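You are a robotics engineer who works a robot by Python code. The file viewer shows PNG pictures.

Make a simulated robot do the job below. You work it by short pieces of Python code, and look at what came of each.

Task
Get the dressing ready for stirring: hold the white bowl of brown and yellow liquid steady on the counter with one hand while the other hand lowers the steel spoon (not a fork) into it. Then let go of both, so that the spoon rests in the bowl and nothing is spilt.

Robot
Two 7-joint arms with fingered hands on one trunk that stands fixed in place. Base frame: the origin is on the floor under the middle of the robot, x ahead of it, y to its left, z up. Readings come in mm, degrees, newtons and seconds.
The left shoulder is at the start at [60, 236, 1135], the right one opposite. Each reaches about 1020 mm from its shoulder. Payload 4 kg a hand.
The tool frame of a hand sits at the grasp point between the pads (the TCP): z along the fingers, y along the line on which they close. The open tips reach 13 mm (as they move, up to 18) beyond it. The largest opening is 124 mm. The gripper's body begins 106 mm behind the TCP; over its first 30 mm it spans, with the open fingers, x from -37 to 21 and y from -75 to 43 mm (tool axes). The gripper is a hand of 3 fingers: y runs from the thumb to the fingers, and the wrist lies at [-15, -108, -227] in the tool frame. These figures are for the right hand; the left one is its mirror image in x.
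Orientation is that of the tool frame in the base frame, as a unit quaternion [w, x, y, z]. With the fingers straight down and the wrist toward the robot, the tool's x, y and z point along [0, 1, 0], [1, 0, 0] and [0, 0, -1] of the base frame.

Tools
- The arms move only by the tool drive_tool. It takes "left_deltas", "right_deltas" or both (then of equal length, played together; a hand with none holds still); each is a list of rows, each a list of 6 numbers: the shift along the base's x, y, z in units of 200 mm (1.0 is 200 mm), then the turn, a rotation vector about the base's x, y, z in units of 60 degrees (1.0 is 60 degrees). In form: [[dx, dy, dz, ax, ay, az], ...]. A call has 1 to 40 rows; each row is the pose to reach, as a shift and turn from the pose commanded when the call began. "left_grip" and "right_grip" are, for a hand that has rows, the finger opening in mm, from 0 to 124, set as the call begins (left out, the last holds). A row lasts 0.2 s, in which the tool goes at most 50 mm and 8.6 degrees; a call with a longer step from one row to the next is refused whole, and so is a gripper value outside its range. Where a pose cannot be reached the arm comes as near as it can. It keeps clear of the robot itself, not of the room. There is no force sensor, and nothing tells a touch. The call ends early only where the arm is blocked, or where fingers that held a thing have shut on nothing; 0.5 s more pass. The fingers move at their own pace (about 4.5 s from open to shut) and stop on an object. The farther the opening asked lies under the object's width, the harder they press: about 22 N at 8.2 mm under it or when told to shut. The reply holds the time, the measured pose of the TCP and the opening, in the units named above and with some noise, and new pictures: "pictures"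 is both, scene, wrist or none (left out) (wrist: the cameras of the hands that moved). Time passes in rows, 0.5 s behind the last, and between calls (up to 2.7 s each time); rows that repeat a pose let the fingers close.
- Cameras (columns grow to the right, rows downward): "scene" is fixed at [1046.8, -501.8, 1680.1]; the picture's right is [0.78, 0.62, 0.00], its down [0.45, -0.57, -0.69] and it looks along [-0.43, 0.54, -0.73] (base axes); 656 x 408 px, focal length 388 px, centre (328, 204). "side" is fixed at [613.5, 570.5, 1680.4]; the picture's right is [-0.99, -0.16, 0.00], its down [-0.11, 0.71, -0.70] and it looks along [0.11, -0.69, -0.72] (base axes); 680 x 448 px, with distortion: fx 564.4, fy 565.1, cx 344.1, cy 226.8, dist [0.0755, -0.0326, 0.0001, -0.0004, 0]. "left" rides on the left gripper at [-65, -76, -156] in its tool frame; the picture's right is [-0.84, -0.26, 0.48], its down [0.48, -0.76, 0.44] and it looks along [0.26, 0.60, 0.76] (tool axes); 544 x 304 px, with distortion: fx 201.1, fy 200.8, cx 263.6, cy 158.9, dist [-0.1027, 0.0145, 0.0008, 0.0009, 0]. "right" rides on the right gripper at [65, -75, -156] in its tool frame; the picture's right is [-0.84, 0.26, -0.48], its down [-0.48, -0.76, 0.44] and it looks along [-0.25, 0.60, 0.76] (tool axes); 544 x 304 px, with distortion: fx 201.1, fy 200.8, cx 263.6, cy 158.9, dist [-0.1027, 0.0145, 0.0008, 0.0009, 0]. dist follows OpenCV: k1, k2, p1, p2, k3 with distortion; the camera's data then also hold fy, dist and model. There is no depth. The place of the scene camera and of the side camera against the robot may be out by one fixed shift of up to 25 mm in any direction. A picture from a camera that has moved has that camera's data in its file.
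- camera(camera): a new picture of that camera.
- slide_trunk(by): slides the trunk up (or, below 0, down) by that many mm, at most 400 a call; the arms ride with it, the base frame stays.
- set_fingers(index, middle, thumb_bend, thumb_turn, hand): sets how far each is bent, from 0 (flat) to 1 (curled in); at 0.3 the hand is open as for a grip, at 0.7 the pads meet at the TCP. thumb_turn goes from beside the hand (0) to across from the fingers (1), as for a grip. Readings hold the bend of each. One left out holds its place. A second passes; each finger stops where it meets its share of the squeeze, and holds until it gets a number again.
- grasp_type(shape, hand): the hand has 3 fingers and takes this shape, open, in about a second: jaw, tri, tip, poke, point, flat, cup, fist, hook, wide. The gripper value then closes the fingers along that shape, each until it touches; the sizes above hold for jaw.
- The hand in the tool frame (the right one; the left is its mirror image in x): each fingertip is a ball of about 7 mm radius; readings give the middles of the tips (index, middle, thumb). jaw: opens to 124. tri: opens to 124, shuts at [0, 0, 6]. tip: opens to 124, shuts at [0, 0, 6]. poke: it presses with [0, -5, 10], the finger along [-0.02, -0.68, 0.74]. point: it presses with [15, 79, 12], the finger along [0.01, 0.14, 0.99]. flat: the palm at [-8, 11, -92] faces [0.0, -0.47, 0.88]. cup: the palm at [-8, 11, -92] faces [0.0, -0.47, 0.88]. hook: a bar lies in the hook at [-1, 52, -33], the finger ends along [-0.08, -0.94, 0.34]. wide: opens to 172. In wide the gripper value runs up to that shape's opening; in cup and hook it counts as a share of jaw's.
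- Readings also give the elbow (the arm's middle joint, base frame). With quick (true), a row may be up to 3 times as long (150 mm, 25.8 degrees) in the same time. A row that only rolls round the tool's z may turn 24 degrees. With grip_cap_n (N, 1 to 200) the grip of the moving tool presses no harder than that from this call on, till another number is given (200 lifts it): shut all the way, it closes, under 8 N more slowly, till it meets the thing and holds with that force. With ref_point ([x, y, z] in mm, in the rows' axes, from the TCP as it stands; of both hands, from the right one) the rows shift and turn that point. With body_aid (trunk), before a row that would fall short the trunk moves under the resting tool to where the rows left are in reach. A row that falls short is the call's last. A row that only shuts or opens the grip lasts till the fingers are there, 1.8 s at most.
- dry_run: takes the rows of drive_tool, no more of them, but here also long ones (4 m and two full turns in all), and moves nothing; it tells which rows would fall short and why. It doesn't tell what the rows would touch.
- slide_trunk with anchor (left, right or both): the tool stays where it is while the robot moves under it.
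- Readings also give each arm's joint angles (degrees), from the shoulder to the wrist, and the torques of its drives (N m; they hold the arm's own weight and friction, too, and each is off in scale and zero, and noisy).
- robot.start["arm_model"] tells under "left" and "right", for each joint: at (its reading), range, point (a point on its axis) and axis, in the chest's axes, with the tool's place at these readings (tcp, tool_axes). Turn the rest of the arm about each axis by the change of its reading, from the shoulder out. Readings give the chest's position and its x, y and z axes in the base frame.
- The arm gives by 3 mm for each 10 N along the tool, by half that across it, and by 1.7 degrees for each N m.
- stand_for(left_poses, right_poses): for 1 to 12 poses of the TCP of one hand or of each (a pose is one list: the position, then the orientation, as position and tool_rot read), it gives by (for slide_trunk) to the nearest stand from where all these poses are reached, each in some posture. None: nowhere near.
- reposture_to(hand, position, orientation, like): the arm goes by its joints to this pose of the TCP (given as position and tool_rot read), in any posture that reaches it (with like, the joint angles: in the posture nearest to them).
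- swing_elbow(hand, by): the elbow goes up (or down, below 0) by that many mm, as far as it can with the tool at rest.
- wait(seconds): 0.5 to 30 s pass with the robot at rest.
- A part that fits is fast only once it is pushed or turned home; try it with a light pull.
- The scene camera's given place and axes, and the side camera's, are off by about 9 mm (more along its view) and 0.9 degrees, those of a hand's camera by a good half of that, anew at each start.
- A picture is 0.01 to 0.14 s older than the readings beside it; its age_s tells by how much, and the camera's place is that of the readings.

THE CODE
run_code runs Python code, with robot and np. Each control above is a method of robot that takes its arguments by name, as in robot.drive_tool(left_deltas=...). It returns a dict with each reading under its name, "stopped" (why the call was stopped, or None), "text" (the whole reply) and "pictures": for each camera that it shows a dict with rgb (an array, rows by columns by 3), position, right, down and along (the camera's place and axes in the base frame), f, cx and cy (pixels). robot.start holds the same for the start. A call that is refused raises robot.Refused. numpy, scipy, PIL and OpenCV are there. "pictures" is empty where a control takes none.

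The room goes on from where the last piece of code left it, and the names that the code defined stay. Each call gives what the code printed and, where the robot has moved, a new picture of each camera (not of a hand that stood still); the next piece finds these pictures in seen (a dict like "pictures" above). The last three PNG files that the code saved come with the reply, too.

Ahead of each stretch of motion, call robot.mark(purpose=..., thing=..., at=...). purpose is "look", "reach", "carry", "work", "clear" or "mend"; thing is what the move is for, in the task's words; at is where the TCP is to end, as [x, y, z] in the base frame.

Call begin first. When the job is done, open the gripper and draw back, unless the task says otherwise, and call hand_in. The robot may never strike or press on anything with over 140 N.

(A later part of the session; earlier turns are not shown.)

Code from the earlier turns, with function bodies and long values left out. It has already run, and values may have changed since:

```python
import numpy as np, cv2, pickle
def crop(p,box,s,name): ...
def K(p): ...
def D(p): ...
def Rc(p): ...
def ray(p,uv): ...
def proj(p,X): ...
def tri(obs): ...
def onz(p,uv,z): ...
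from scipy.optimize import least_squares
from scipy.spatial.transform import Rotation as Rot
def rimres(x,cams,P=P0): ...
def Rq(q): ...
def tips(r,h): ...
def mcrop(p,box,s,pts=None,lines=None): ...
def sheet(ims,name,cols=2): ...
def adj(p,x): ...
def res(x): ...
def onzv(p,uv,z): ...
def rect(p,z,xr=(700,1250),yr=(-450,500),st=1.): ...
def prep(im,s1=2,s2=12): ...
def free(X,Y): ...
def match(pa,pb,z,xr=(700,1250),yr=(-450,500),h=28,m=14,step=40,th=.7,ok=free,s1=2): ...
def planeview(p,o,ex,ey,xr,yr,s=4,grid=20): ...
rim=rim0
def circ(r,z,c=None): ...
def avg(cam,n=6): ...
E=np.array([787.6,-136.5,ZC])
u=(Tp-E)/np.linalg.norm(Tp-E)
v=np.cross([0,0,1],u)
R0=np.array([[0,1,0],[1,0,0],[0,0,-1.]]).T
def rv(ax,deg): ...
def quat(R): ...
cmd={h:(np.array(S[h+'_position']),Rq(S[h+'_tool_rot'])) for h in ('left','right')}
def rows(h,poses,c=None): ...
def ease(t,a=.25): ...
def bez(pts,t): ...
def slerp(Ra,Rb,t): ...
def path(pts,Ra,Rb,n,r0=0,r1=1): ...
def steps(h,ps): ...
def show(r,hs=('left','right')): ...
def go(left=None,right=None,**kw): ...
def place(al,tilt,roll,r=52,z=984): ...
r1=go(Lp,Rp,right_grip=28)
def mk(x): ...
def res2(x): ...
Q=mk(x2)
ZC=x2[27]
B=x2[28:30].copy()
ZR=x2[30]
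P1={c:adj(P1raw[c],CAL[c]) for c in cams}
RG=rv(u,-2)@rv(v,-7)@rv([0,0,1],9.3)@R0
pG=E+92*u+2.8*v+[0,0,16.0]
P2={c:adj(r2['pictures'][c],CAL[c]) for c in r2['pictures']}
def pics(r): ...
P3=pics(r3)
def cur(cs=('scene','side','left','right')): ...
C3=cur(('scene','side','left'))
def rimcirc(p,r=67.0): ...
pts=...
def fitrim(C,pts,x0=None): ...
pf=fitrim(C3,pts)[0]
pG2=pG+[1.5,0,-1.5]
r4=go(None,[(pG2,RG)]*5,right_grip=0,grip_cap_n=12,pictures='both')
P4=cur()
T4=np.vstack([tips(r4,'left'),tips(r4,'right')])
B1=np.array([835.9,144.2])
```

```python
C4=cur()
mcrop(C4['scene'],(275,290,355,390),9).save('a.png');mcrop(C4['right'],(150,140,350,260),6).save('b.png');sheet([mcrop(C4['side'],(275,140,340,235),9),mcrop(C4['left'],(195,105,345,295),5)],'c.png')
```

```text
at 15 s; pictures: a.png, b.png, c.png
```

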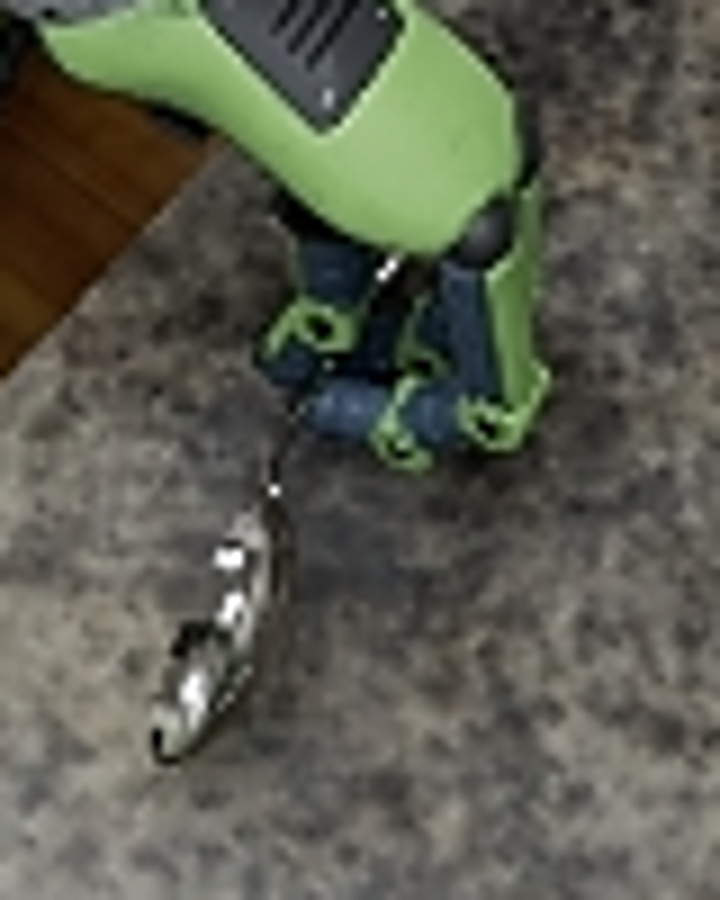

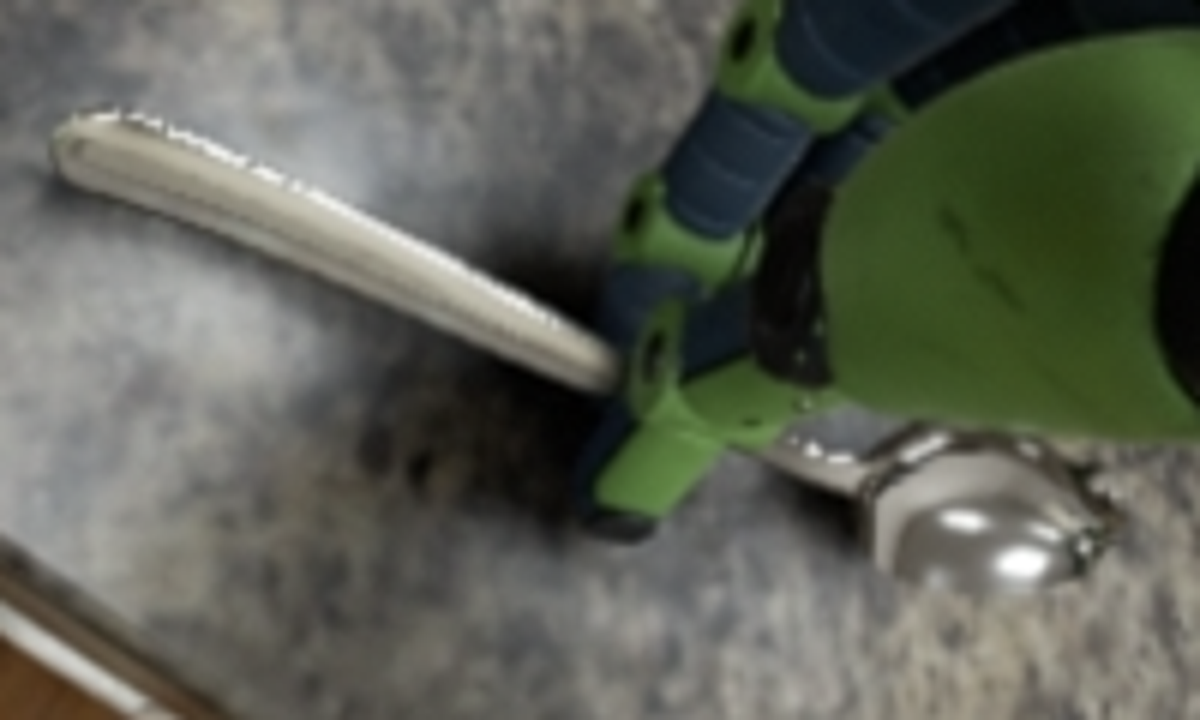

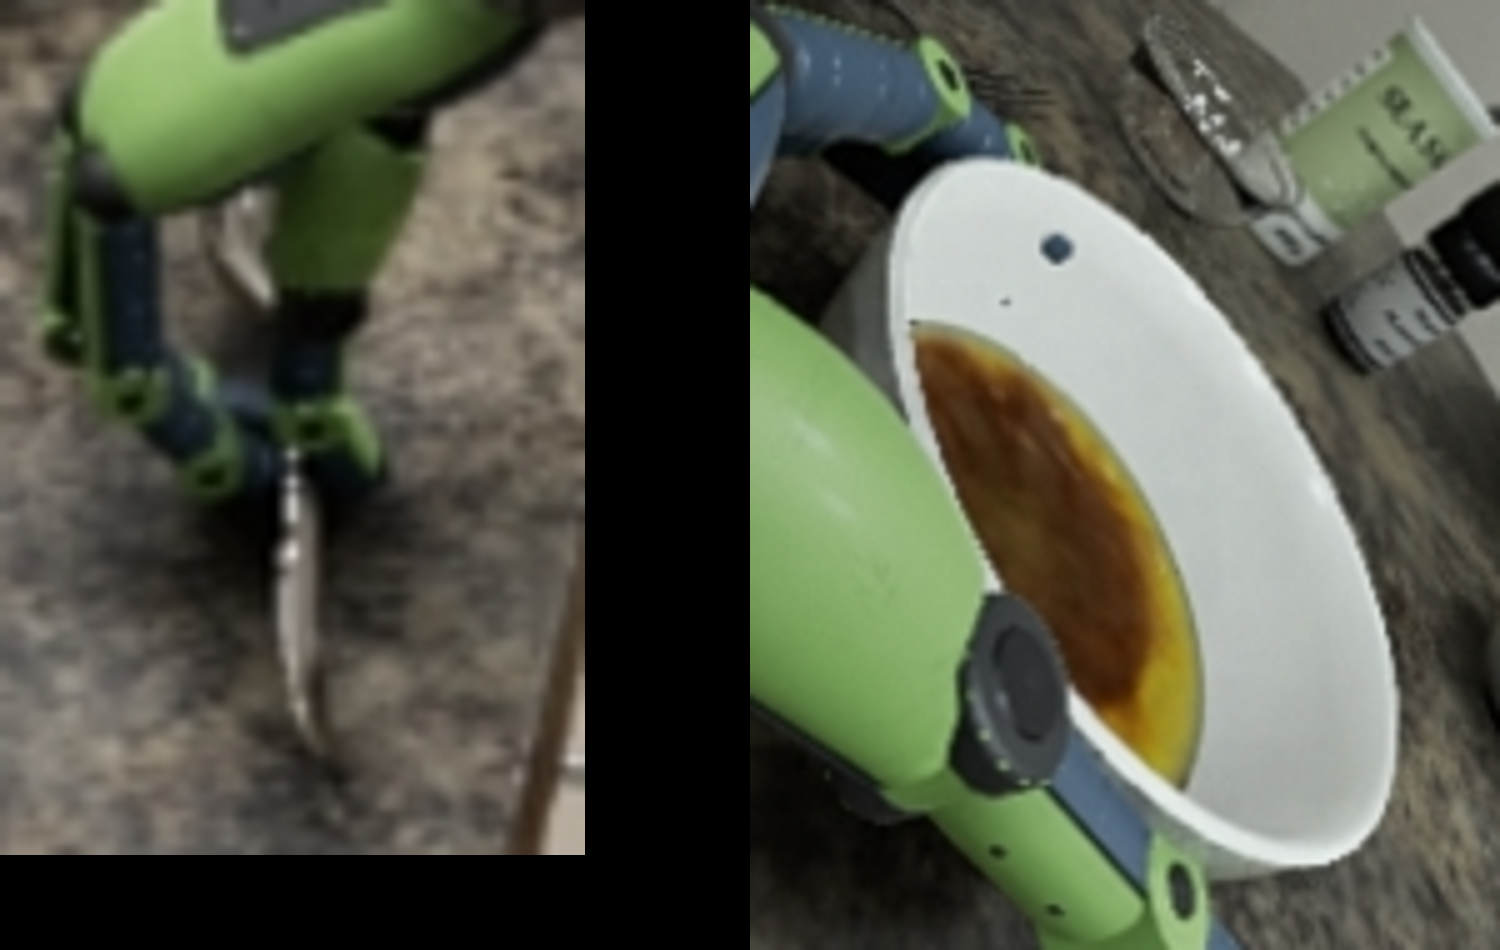

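```python
hs=np.array([-1,5,20,40,60,80,95,115,123,129]);hh=np.array([4,3,2,3,5.5,9.3,12,15.3,15,13.5]);hw=np.array([1,5,6,5.7,4.8,3.8,3.2,2.7,2.8,4])
tt=np.linspace(0,2*np.pi,40)
head=np.c_[158.5+30*np.cos(tt),18*np.sin(tt)*(1-.15*np.cos(tt)),12.5-.8*np.cos(tt)]
ks=np.linspace(-1,1,15);keel=np.c_[158.5+30*ks,0*ks,12.5*np.abs(ks)**2.3-.8*ks]
cross=np.c_[157+0*ks,18*ks,12.5*np.abs(ks)**2.3]
SP=[np.c_[hs,hw,hh],np.c_[hs,-hw,hh],head,keel,cross]
def spoon(p,R): return [p+a@R.T for a in SP]
Rs0=np.c_[u,v,[0,0,1]];ps0=E+2.4*v
KP={'end':[-1,0,4],'neck':[128.5,0,13.4],'tip':[188.5,0,11.7]}
def fitspoon(C,kp,ln,p0,R0_):
    ss=np.linspace(-1,129,200);cl=np.c_[ss,0*ss,np.interp(ss,hs,hh)];g=np.array([92,0,11.4])
    t2=np.linspace(0,2*np.pi,300);hd=np.c_[158.5+30*np.cos(t2),18*np.sin(t2)*(1-.15*np.cos(t2)),12.5-.8*np.cos(t2)]
    def pose(x):
        R=R0_@Rot.from_rotvec(np.radians(x[3:])).as_matrix();return p0+R0_@g+x[:3]-R@g,R
    def f(x):
        p,R=pose(x);r=[]
        for c,k,uv in kp: r+=list(proj(C[c],p+R@KP[k])[0]-uv)
        for c,k,uv in ln:
            U=proj(C[c],p+(cl if k=='h' else hd)@R.T);a=U[:-1];d=U[1:]-a;i=np.argmin(np.linalg.norm(a+d/2-uv,axis=1));w=uv-a[i];r.append((d[i,0]*w[1]-d[i,1]*w[0])/np.linalg.norm(d[i]))
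        return r
    s=least_squares(f,np.zeros(6),method='lm');print('res',s.fun);return pose(s.x)
sc=lambda a,b:np.array([275+a/9,290+b/9]);rc=lambda a,b:np.array([150+a/6,140+b/6]);sd=lambda a,b:np.array([275+a/9,140+b/9])
kp=[('scene','tip',sc(160,765)),('scene','neck',sc(272,505)),('right','end',rc(50,142)),('right','neck',rc(865,482)),('right','tip',rc(1110,545)),('side','end',sd(328,765))]
ln=[('right','h',rc(300,232)),('right','h',rc(590,365)),('right','h',rc(790,455)),('side','h',sd(296,620)),('side','h',sd(300,500)),('scene','h',sc(290,440)),('right','r',rc(950,425)),('right','r',rc(1000,600)),('right','r',rc(885,575)),('scene','r',sc(280,610))]
Ri=Rs0@rv([1,0,0],60);g=np.array([92,0,11.4])
ps,Rs=fitspoon(C4,kp,ln,ps0+Rs0@g-Ri@g,Ri)
Rt=Rq(r4['right_tool_rot']);pt=np.array(r4['right_position'])
psT,RsT=Rt.T@(ps-pt),Rt.T@Rs
print(Rs,RsT,{k:psT+RsT@a for k,a in KP.items()},psT+RsT@g,np.vstack(spoon(ps,Rs))[:,2].min())
sheet([mcrop(C4['scene'],(275,290,355,390),6,None,spoon(ps,Rs)),mcrop(C4['right'],(150,140,350,260),4,None,spoon(ps,Rs)),mcrop(Q['scene'],(260,280,360,390),6,None,spoon(ps0,Rs0)),mcrop(Q['right1'],(150,160,350,280),4,None,spoon(ps0,Rs0))],'a.png')
```

```text
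res [ 0.58 -0.07 -0.65  0.27 -0.12  0.16  0.4  -0.97 -0.23  1.3  -0.37 -0.19 -0.45  0.16  0.13 -0.17  0.48 -0.13 -0.36  0.52 -0.17  0.68]
[[ 0.31  0.64 -0.7 ]
 [-0.95  0.23 -0.21]
 [ 0.03  0.73  0.68]] [[-0.98  0.03 -0.17]
 [ 0.15  0.65 -0.75]
 [ 0.09 -0.76 -0.64]] {'end': array([90.38, -3.88, -4.3 ]), 'neck': array([-38.74,   8.79,   0.98]), 'tip': array([-97.51,  19.19,   7.3 ])} [-2.46  4.73 -0.93] 913.4881635858026
at 15 s; pictures: a.png
```

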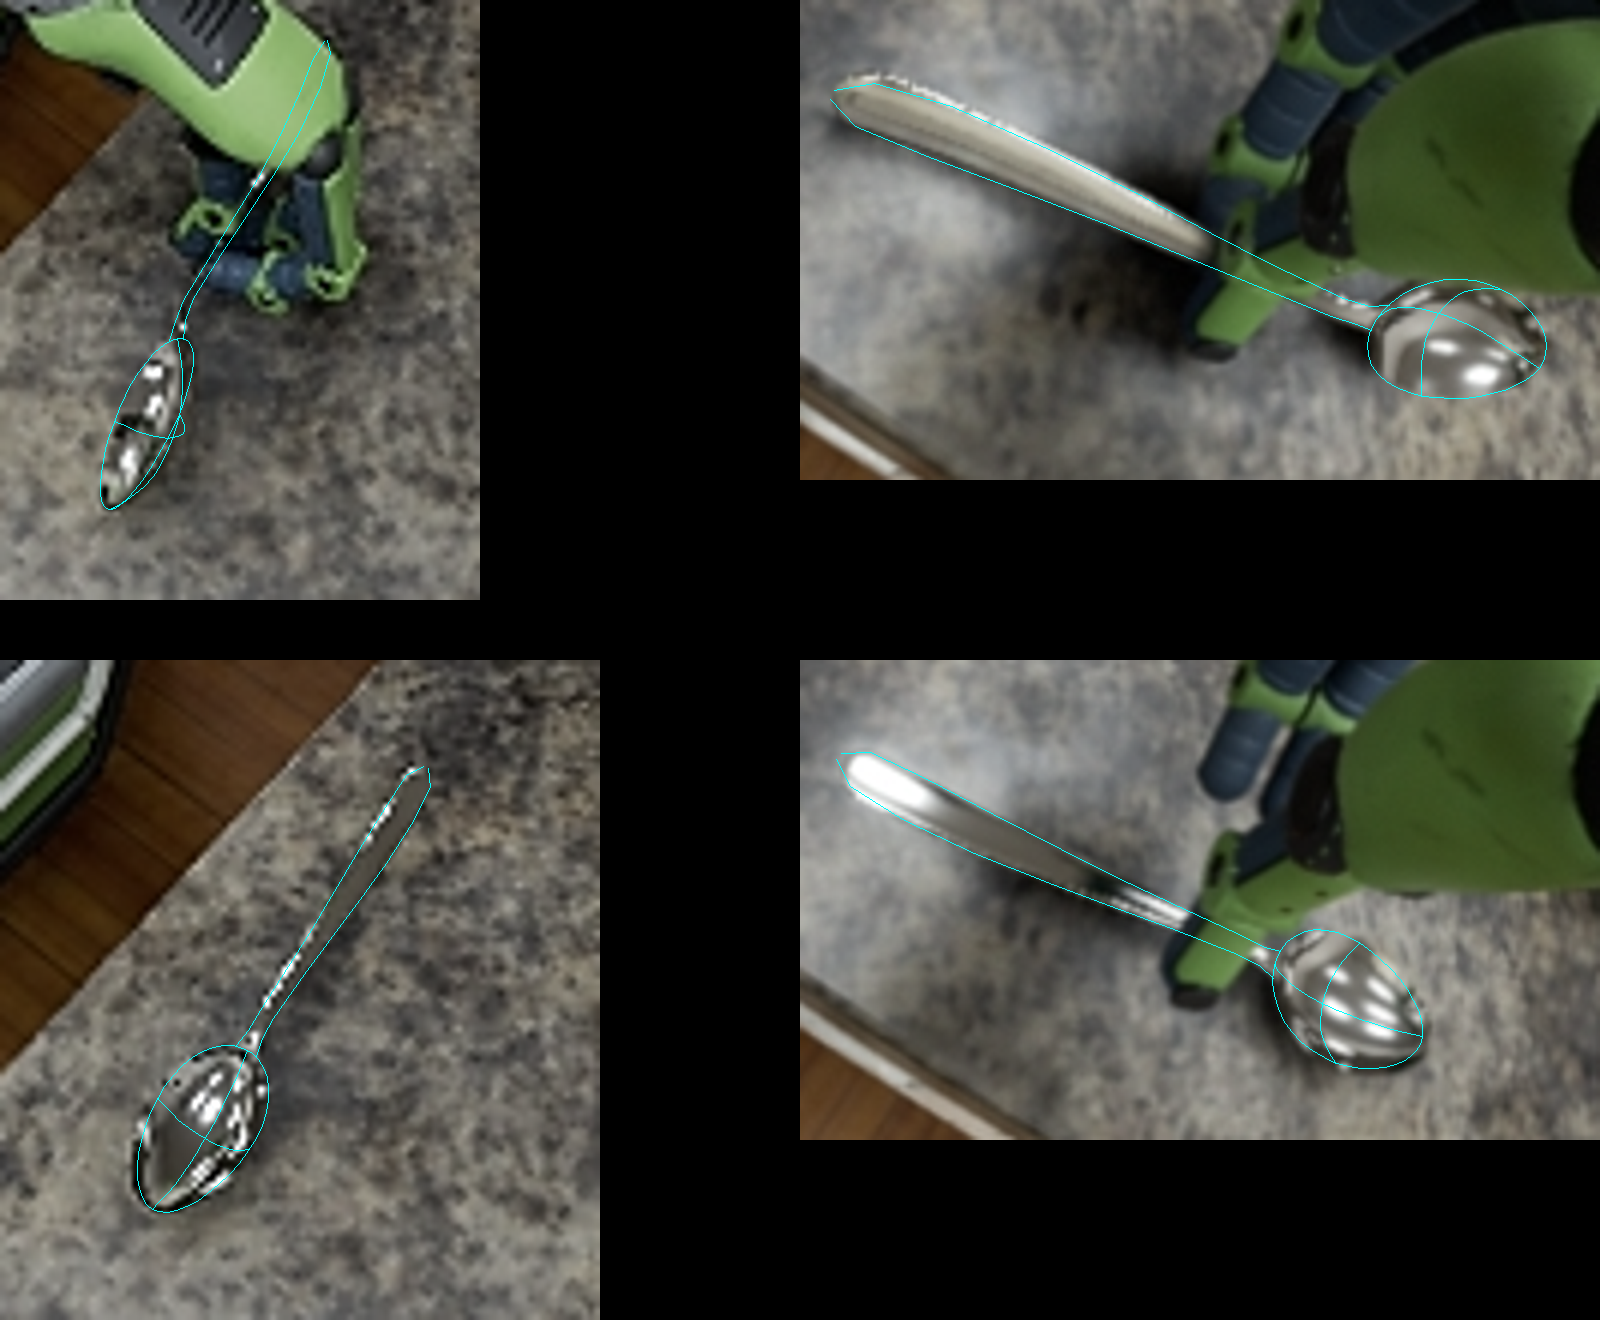

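```python
from scipy.optimize import minimize
B1=np.array([836.1,143.5])
mid=np.array([(65,60),(63,48),(58,34),(53.7,24.7),(48.5,16.7),(39,8.3),(25,4),(0,3.5)])  # wall midline (r,h), half thickness 2
md=np.vstack([np.linspace(a,b,40) for a,b in zip(mid,mid[1:])])
def bowld(W,c=None):
    c=B1 if c is None else c
    q=np.c_[np.linalg.norm(W[:,:2]-c,axis=1),W[:,2]-ZC];d=np.linalg.norm(q[:,None]-md[None],axis=2).min(1)
    below=(q[:,0]<65)&(q[:,1]<np.interp(q[:,0],mid[::-1,0],mid[::-1,1]))
    return np.where(below,-d,d)-2
ssd=np.linspace(-1,129,130)
HAND=np.vstack([np.c_[ssd,s_*np.interp(ssd,hs,hw),np.interp(ssd,hs,hh)-1.5] for s_ in (-1,1)]);HEAD=np.vstack([head,keel,cross])
def fing(w):
    a=w/2+7;pts=[]
    for x_ in (8.5,-9.5): pts+=[np.linspace([x_,a,4.5],[x_,a+16,0],6),np.linspace([x_,a+16,0],[x_,a+30,-26],6)]
    return np.vstack(pts+[np.linspace([0,-a,7.5],[0,-a+11,-15],6)])
def clear(p,R,w=16):
    f=lambda A:p+(psT+A@RsT.T)@R.T
    F=p+np.vstack([fing(2),fing(w)])@R.T
    return bowld(f(HEAD)).min(),bowld(f(HAND)).min(),bowld(F).min()-8,F[:,2].min()-8-ZC
def placepose(al,tilt,rt,roll=0,gap=1.):
    tipT=psT+RsT@KP['tip'];hT=psT+RsT@np.array([75,0,8.3])
    R=rv([1,0,0],tilt)@rv([0,1,0],-roll)@R0;d=R@(hT-tipT);R=rv([0,0,1],al-np.degrees(np.arctan2(d[1],d[0])))@R
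    a=np.radians(al)
    for h in np.arange(45,0,-.25):
        p=np.r_[B1-rt*np.array([np.cos(a),np.sin(a)]),ZC+h]-R@tipT
        if clear(p,R)[0]<=gap: break
    return p,R,h
for rt in (34,38,42):
  for tilt in (22,25,28,31):
    p,R,h=placepose(70,tilt,rt);print(rt,tilt,p,h,np.array(clear(p,R)),np.linalg.norm(p+R@[-15,-108,-227]-[62,-236,1135]))
```

```text
34 22 [849.11 197.86 966.15] 11.75 [  0.83  -2.48 -10.92  39.32] 758.80510611695
34 25 [848.31 195.66 970.43] 11.5 [ 0.88 -0.69 -8.38 43.23] 747.9451713840685
34 28 [847.43 193.26 974.58] 11.25 [ 0.83  4.72 -5.64 47.04] 737.172098064998
34 31 [846.48 190.65 978.59] 11.0 [ 0.78 10.19 -2.74 50.73] 726.5143860128201
38 22 [847.74 194.1  967.4 ] 13.0 [ 0.86 -1.88 -7.   40.57] 755.7357695883167
38 25 [846.94 191.9  971.68] 12.75 [ 0.91  1.9  -4.47 44.48] 744.8953138900623
38 28 [846.06 189.5  975.83] 12.5 [ 0.86  7.49 -1.75 48.29] 734.140600900108
38 31 [845.11 186.89 979.84] 12.25 [ 0.81 13.12  1.14 51.98] 723.4999190310107
42 22 [846.37 190.34 969.9 ] 15.5 [ 0.99 -0.11 -2.9  43.07] 752.7422315025958
42 25 [845.57 188.15 974.18] 15.25 [ 0.9   5.64 -0.39 46.98] 741.9205336203066
42 28 [844.69 185.74 978.58] 15.25 [ 1.   11.63  2.35 51.04] 731.1948579907297
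42 31 [843.74 183.13 982.59] 15.0 [ 0.92 17.39  5.43 54.73] 720.5673459906413
at 15 s; pictures: none, as the robot has not moved
```

```python
pM=pG2+[12,55,85];RM=rv([0,0,1],-6)@rv(v,5)@RG
robot.mark(purpose="carry",thing="steel spoon",at=[853.,189.,985.])
Rp=path([pG2,pG2+[2,0,55],pM],RG,RM,7,.3,1);print(steps('right',Rp))
r5=go(None,Rp)
C5=cur()
def spw(r):
    Rt=Rq(r['right_tool_rot']);return np.array(r['right_position'])+Rt@psT,Rt@RsT
def box(p,X,w,h): c=proj(p,X)[0].round().astype(int);return (int(c[0]-w),int(c[1]-h),int(c[0]+w),int(c[1]+h))
L=spoon(*spw(r5));X=r5['right_position']
sheet([mcrop(C5['scene'],box(C5['scene'],X,50,55),5,None,L),mcrop(C5['right'],(150,140,350,260),4,None,L),mcrop(C5['side'],box(C5['side'],X,50,55),5,None,L),mcrop(C5['side'],(180,280,340,420),4,None,[circ(67,ZR,B1)])],'a.png')
```

```text
(np.float64(20.595973311522012), np.float64(2.1248398642149566))
t 16.9 stopped None chest [3.3, -0.3, 1134.9]
left
  position=[834.8, 142.3, 950.8]
  width=133.6
  bend=[0.31, 0.33, 0.31, 0.98]
  fingertips=[[-7.2, 68.2, 4.4], [8.8, 64.0, 5.2], [0.6, -78.6, -2.2]]
  joint angles=[27.5, 82.2, 51.7, 96.1, 4.9, -91.2, 14.5]
  joint torques=[-9.37, -24.47, 9.78, -0.61, -1.38, -0.43, -0.01]
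  elbow=[426.4, 394.4, 1110.7]
  err [-2.96 -0.86  0.8 ] [0.05 0.19 0.18]
right
  position=[817.5, -172.7, 1009.7]
  width=1.6
  bend=[0.7, 0.7, 0.72, 1.0]
  fingertips=[[7.6, 6.1, 4.3], [-10.6, 7.5, 4.3], [-1.2, -6.5, 7.3]]
  joint angles=[-8.9, 47.6, -2.8, 72.9, -38.4, 30.6, 25.6]
  joint torques=[-9.34, -24.15, 3.65, -7.57, -0.31, -0.69, 0.14]
  elbow=[377.5, -271.4, 1374.7]
  err [-1.6  -0.93 -0.91] [-0.13  0.1  -0.02]
at 17 s; pictures: scene, right, side, a.png
```

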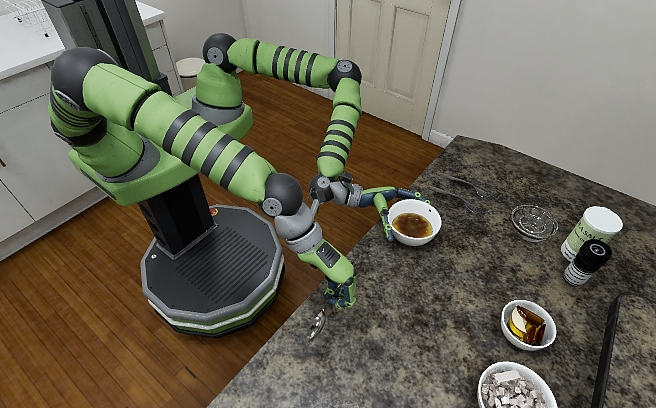

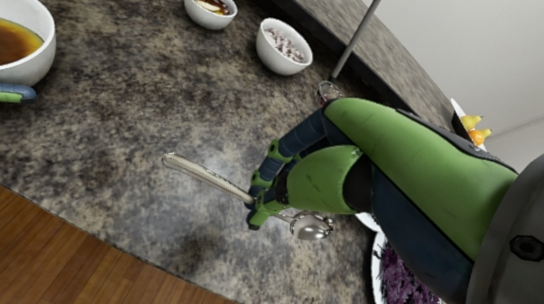

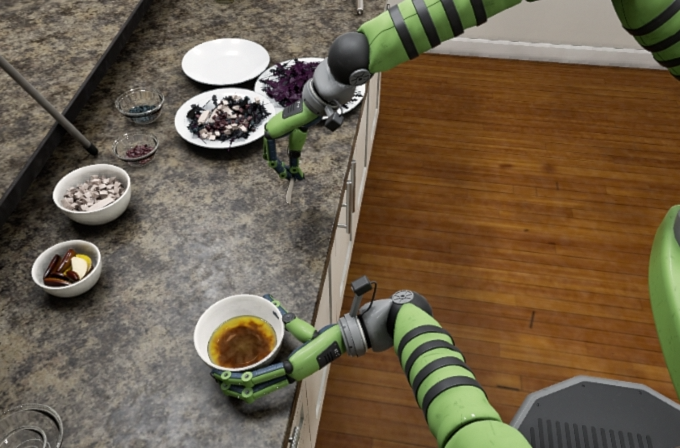

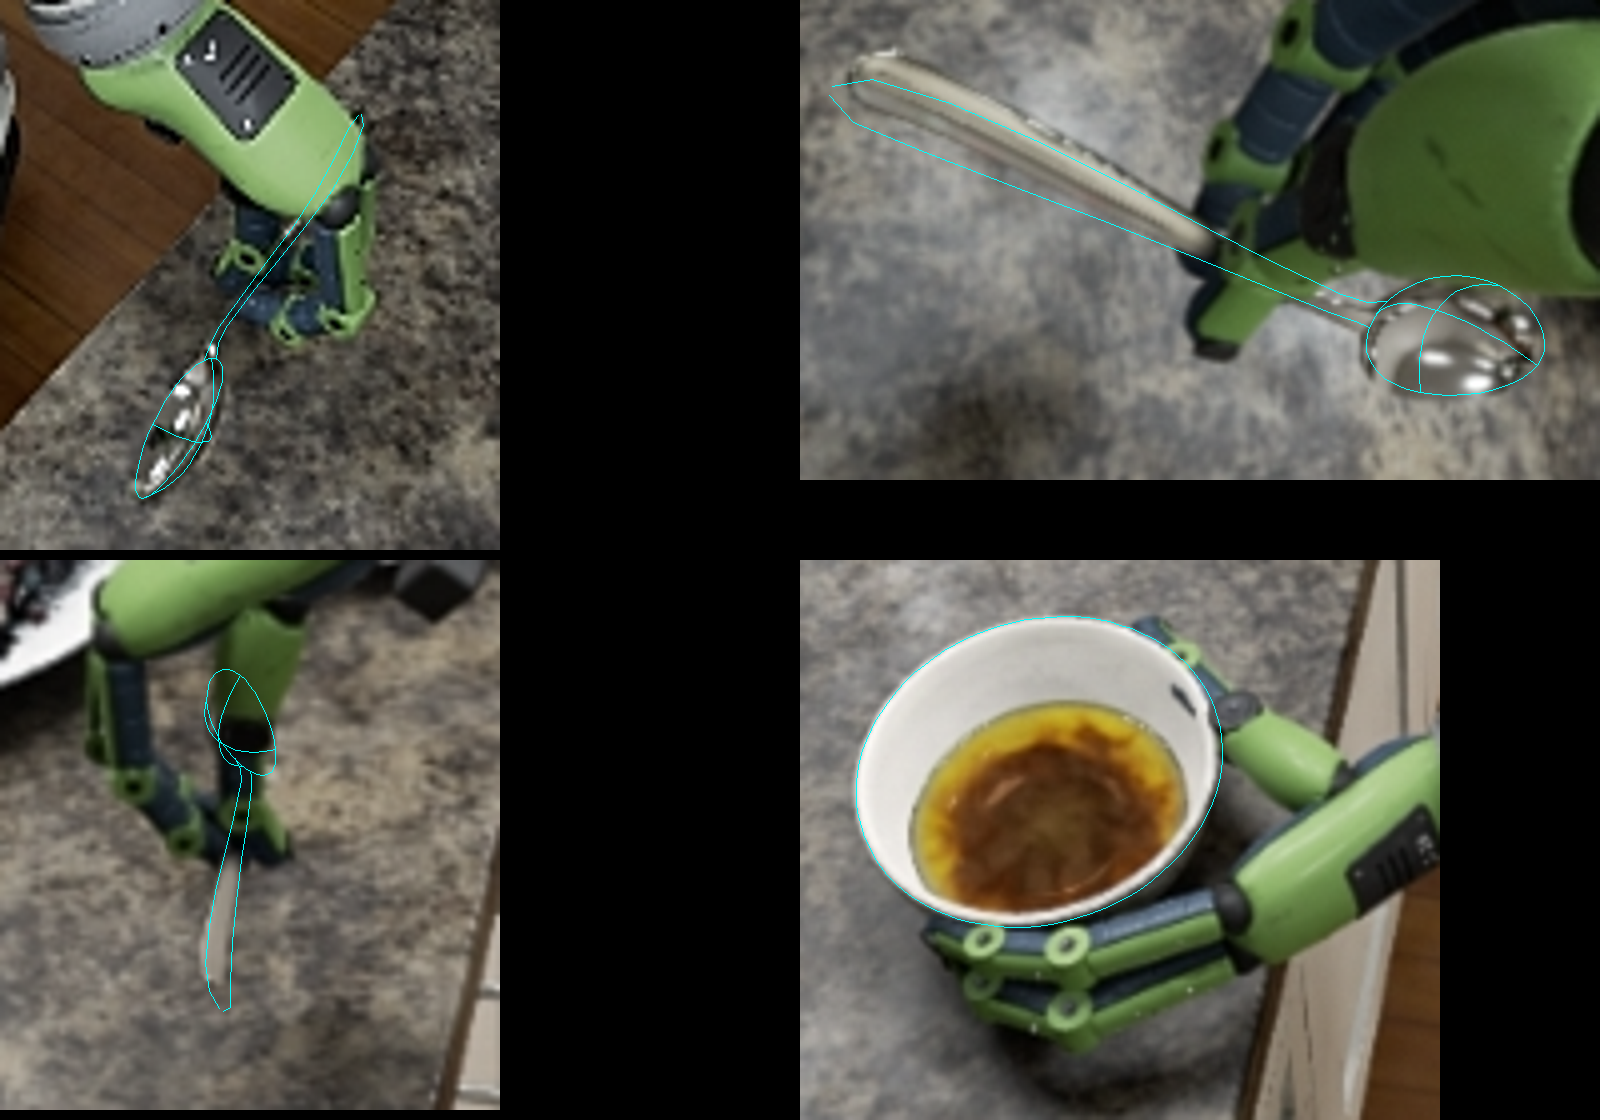

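```python
pP,RP,h=placepose(70,28,41)
pH=pP+[0,0,72]
Rp=path([pM,[832,-50,1075],[845,180,1105],pH],RM,RP,16,.05,.95);print(steps('right',Rp),pP)
print([round(min(clear(p,R,2)[:3])) for p,R in Rp])
d=robot.dry_run(right_deltas=rows('right',Rp+[(pP+[0,0,35],RP),(pP,RP)]))['text'];print(d)
assert d.startswith('every')
robot.mark(purpose="carry",thing="steel spoon",at=[float(a) for a in pP])
r6=go(None,Rp)
C6=cur()
L=spoon(*spw(r6));X=r6['right_position']
bs=box(C6['scene'],X,55,55);bd=box(C6['side'],X,75,75);print(bs,bd,proj(C6['left'],X))
sheet([mcrop(C6['scene'],bs,7,None,L),mcrop(C6['side'],bd,5,None,L),mcrop(C6['right'],(150,140,350,304),4,None,L),mcrop(C6['left'],(200,60,400,304),4,None,L)],'a.png')
```

```text
(np.float64(40.489971344169085), np.float64(4.0914997546975975)) [845.03 186.68 977.58]
[161, 151, 135, 116, 102, 99, 101, 90, 85, 69, 57, 48, 42, 37, 34, 33]
every row is in reach
right fingertips at the last pose, as now bent (base frame): [[853.0, 192.0, 977.0], [847.0, 177.0, 969.0], [840.0, 192.0, 970.0]]
t 18.9 stopped stopped in row 8 (right hand): the held thing left the tool; the commanded pose is now the measured one chest [5.0, 1.9, 1135.0]
left
  position=[835.7, 143.0, 951.7]
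  width=133.6
  bend=[0.31, 0.33, 0.31, 0.98]
  fingertips=[[-7.2, 68.2, 4.4], [8.8, 64.0, 5.2], [1.5, -78.2, -3.0]]
  joint angles=[27.5, 82.2, 51.7, 96.1, 4.9, -91.2, 14.5]
  joint torques=[-9.0, -24.61, 9.57, -0.41, -1.39, -0.31, 0.04]
  elbow=[426.4, 394.4, 1110.7]
  err [-2.06 -0.16  1.7 ] [0.05 0.19 0.18]
right
  position=[833.5, 24.7, 1072.2]
  width=0.1
  bend=[0.71, 0.71, 0.7, 1.0]
  fingertips=[[8.9, 3.1, 5.4], [-8.5, 3.0, 3.6], [-0.4, -5.1, 6.3]]
  joint angles=[-25.7, 55.4, -7.4, 60.1, -36.5, 37.5, 53.6]
  joint torques=[-9.19, -25.29, 2.37, -7.85, -0.4, -0.79, 0.13]
  elbow=[378.9, -165.5, 1367.0]
  err [ -11.53 -161.98   22.62] [-16.75   4.8   18.51]
t: 18.9
left_position: [835.7, 143.0, 951.7]
left_tool_rot: [0.638, 0.079, 0.763, -0.066]
left_width: 133.6
left_shape: wide
left_bend: [0.31, 0.33, 0.31, 0.98]
left_fingertips: [[-7.2, 68.2, 4.4], [8.8, 64.0, 5.2], [1.5, -78.2, -3.0]]
left_joint angles: [27.5, 82.2, 51.7, 96.1, 4.9, -91.2, 14.5]
left_joint torques: [-9.0, -24.61, 9.57, -0.41, -1.39, -0.31, 0.04]
left_elbow: [426.4, 394.4, 1110.7]
right_position: [833.5, 24.7, 1072.2]
right_tool_rot: [-0.053, 0.762, 0.641, 0.077]
right_width: 0.1
right_shape: jaw
right_bend: [0.71, 0.71, 0.7, 1.0]
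right_fingertips: [[8.9, 3.1, 5.4], [-8.5, 3.0, 3.6], [-0.4, -5.1, 6.3]]
right_joint angles: [-25.7, 55.4, -7.4, 60.1, -36.5, 37.5, 53.6]
right_joint torques: [-9.19, -25.29, 2.37, -7.85, -0.4, -0.79, 0.13]
right_elbow: [378.9, -165.5, 1367.0]
right joints allow a turn about the tool's z of: [40.0, -80.0]
trunk travel left (down, up): [-498.0, 92.0]
chest position: [5.0, 1.9, 1135.0]
chest axes: [[1.0, -0.0002, -0.003], [0.0002, 1.0, -0.0006], [0.003, 0.0006, 1.0]]
stopped in row 8 (right hand): the held thing left the tool; the commanded pose is now the measured one
(338, 165, 448, 275) (181, 153, 331, 303) [[529.94 308.85]]
at 19 s; pictures: scene, right, side, a.png
```

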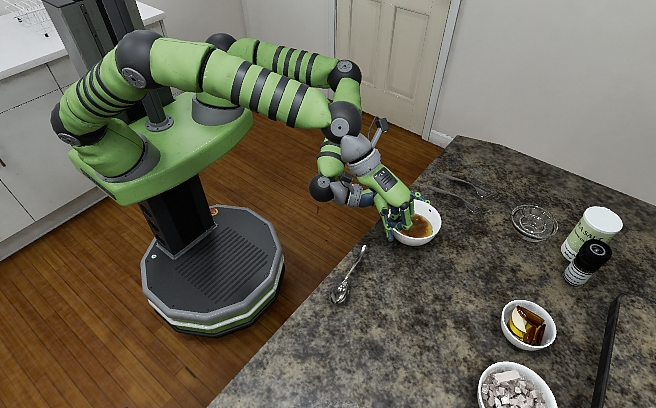

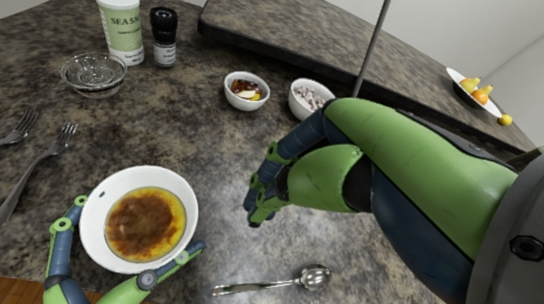

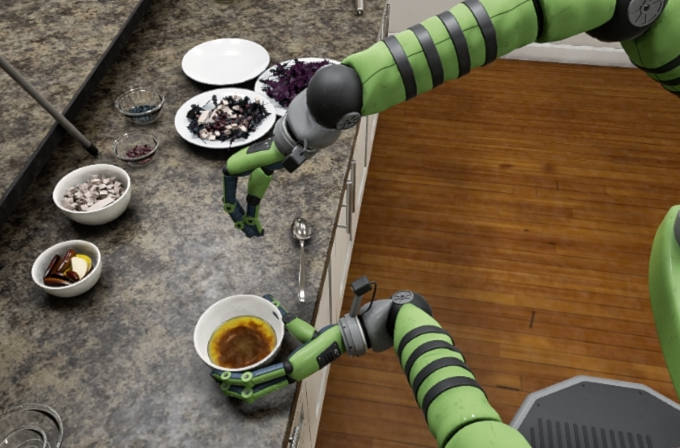

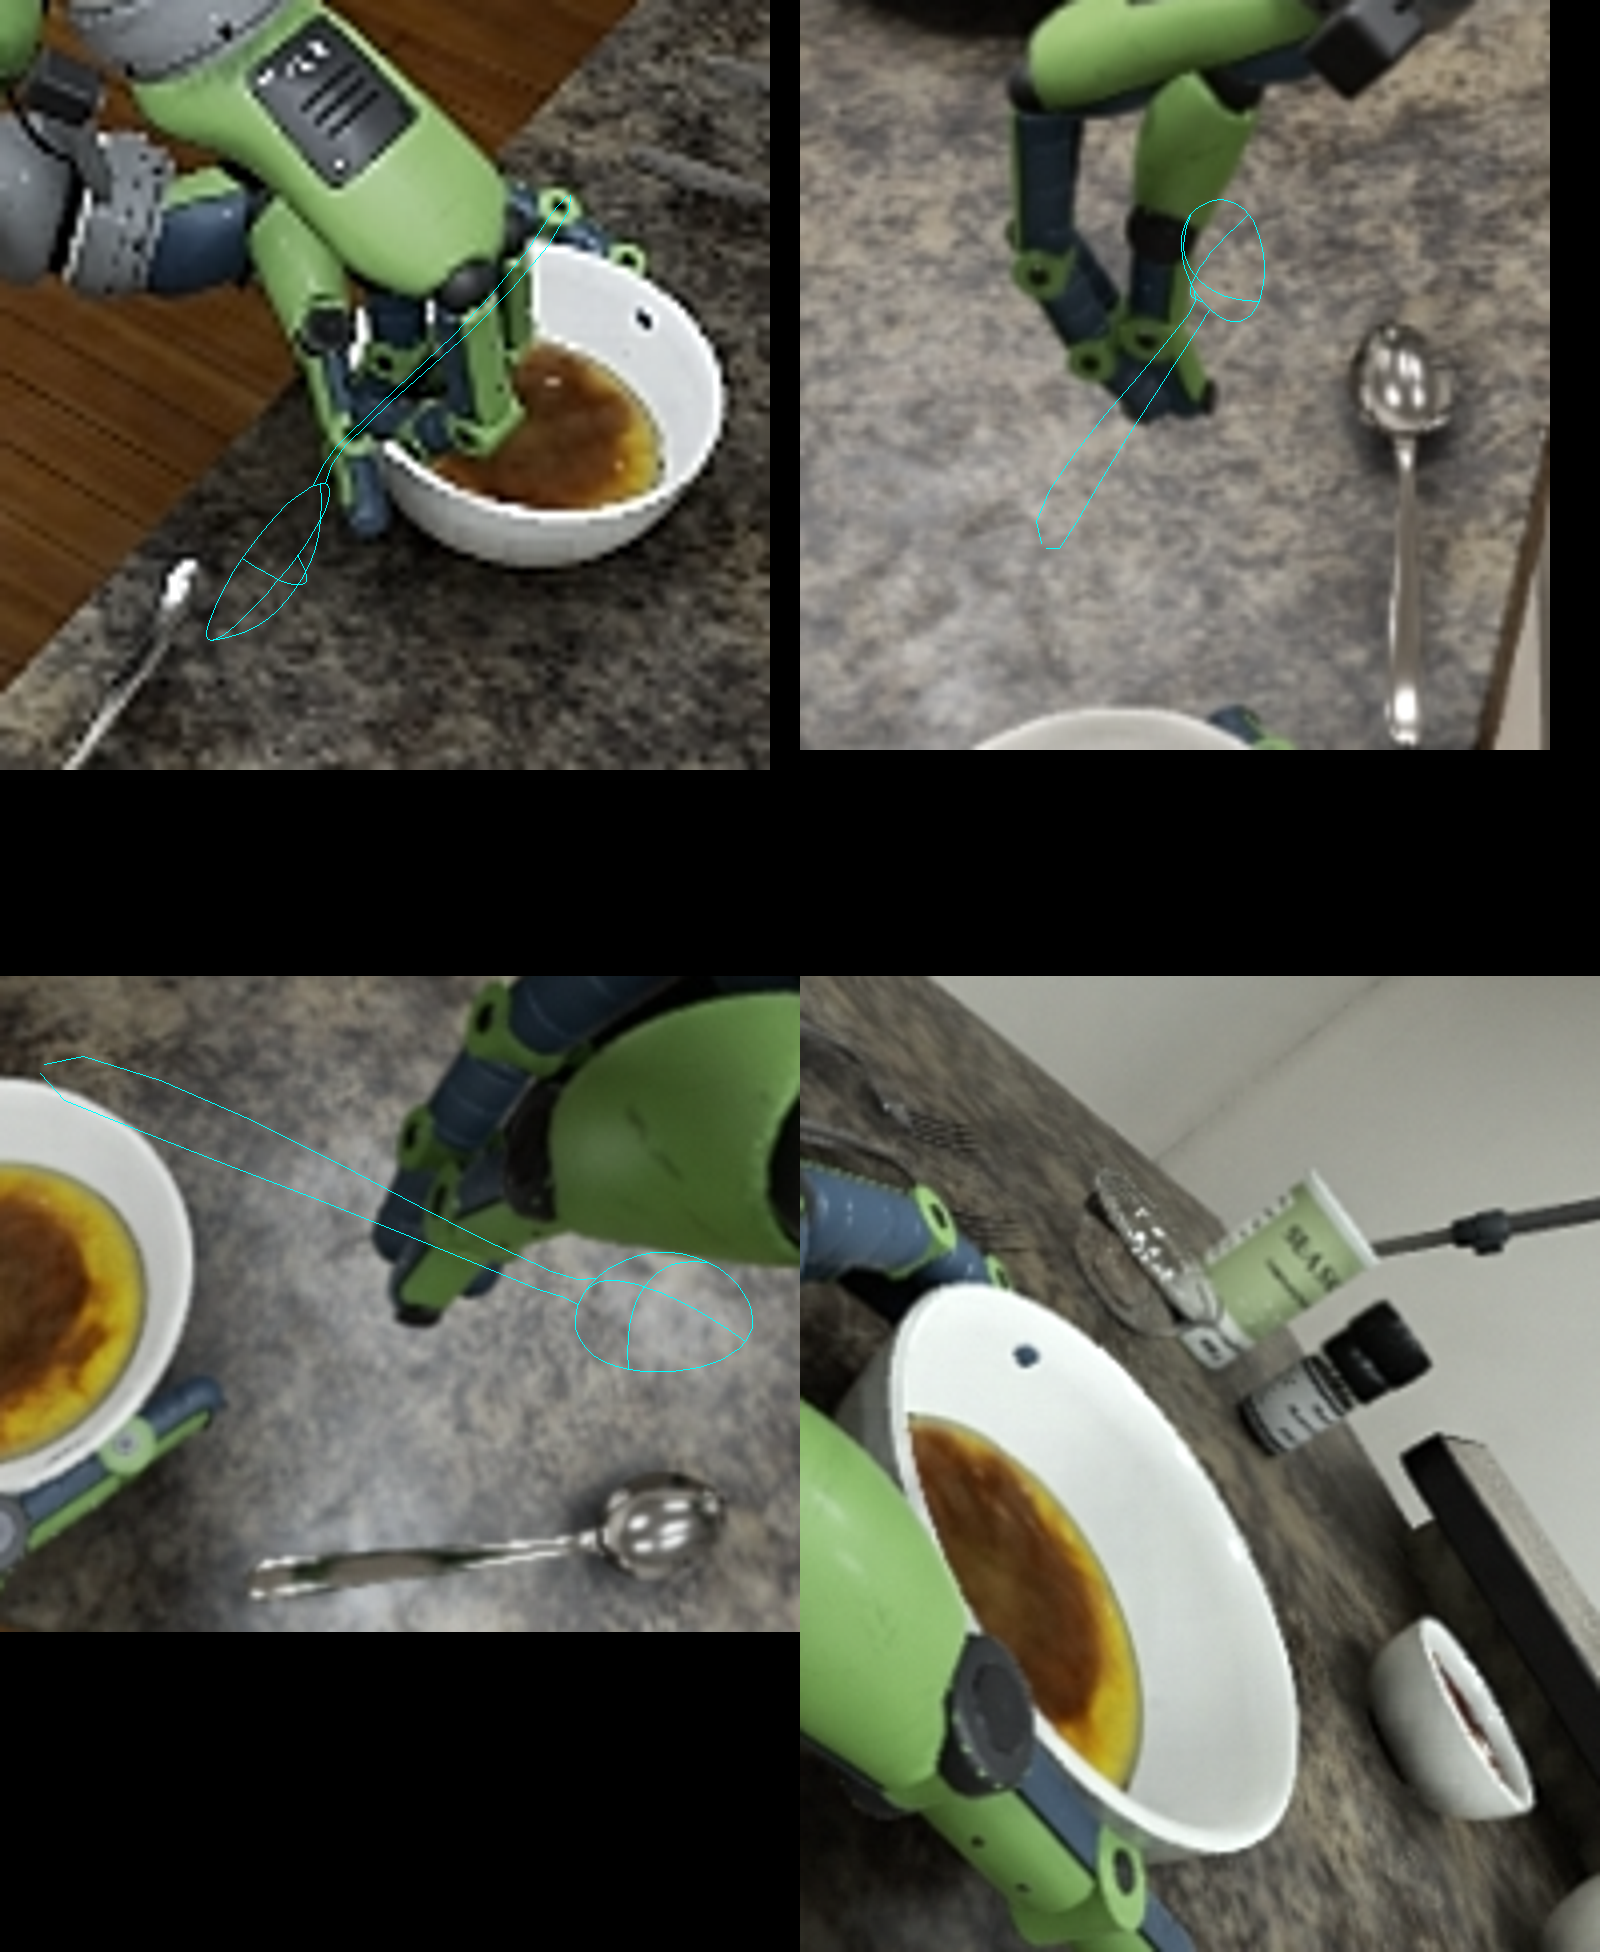

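```python
cmd['right']=(np.array(r6['right_position']),Rq(r6['right_tool_rot']))
ims=[]
for p in (P2['right'],C4['right'],C5['right'],C6['right']):
    q=dict(p);q['rgb']=(255*(p['rgb']/255.)**.6).astype('u1');ims.append(mcrop(q,(220,160,310,250),8))
sheet(ims,'a.png')
ims=[]
for C,r in ((P1,r1),(C4,r4),(C5,r5),(C6,r6)):
    Rt=Rq(r['right_tool_rot']);pt=np.array(r['right_position'])
    for c,xo in (('side',10),('scene',-10)):
        q=dict(C[c]);q['rgb']=(255*(q['rgb']/255.)**.6).astype('u1')
        ims.append(planeview(q,pt+xo*Rt[:,0],Rt[:,1],Rt[:,2],(-40,60),(-60,30),5,10))
sheet(ims,'b.png',4)
sheet([mcrop(C5['scene'],(295,270,375,350),8),mcrop(C5['side'],(255,140,325,215),8),mcrop(C5['right'],(150,140,250,220),7),mcrop(C5['right'],(250,180,350,260),7)],'c.png')
```

```text
at 19 s; pictures: a.png, b.png, c.png
```

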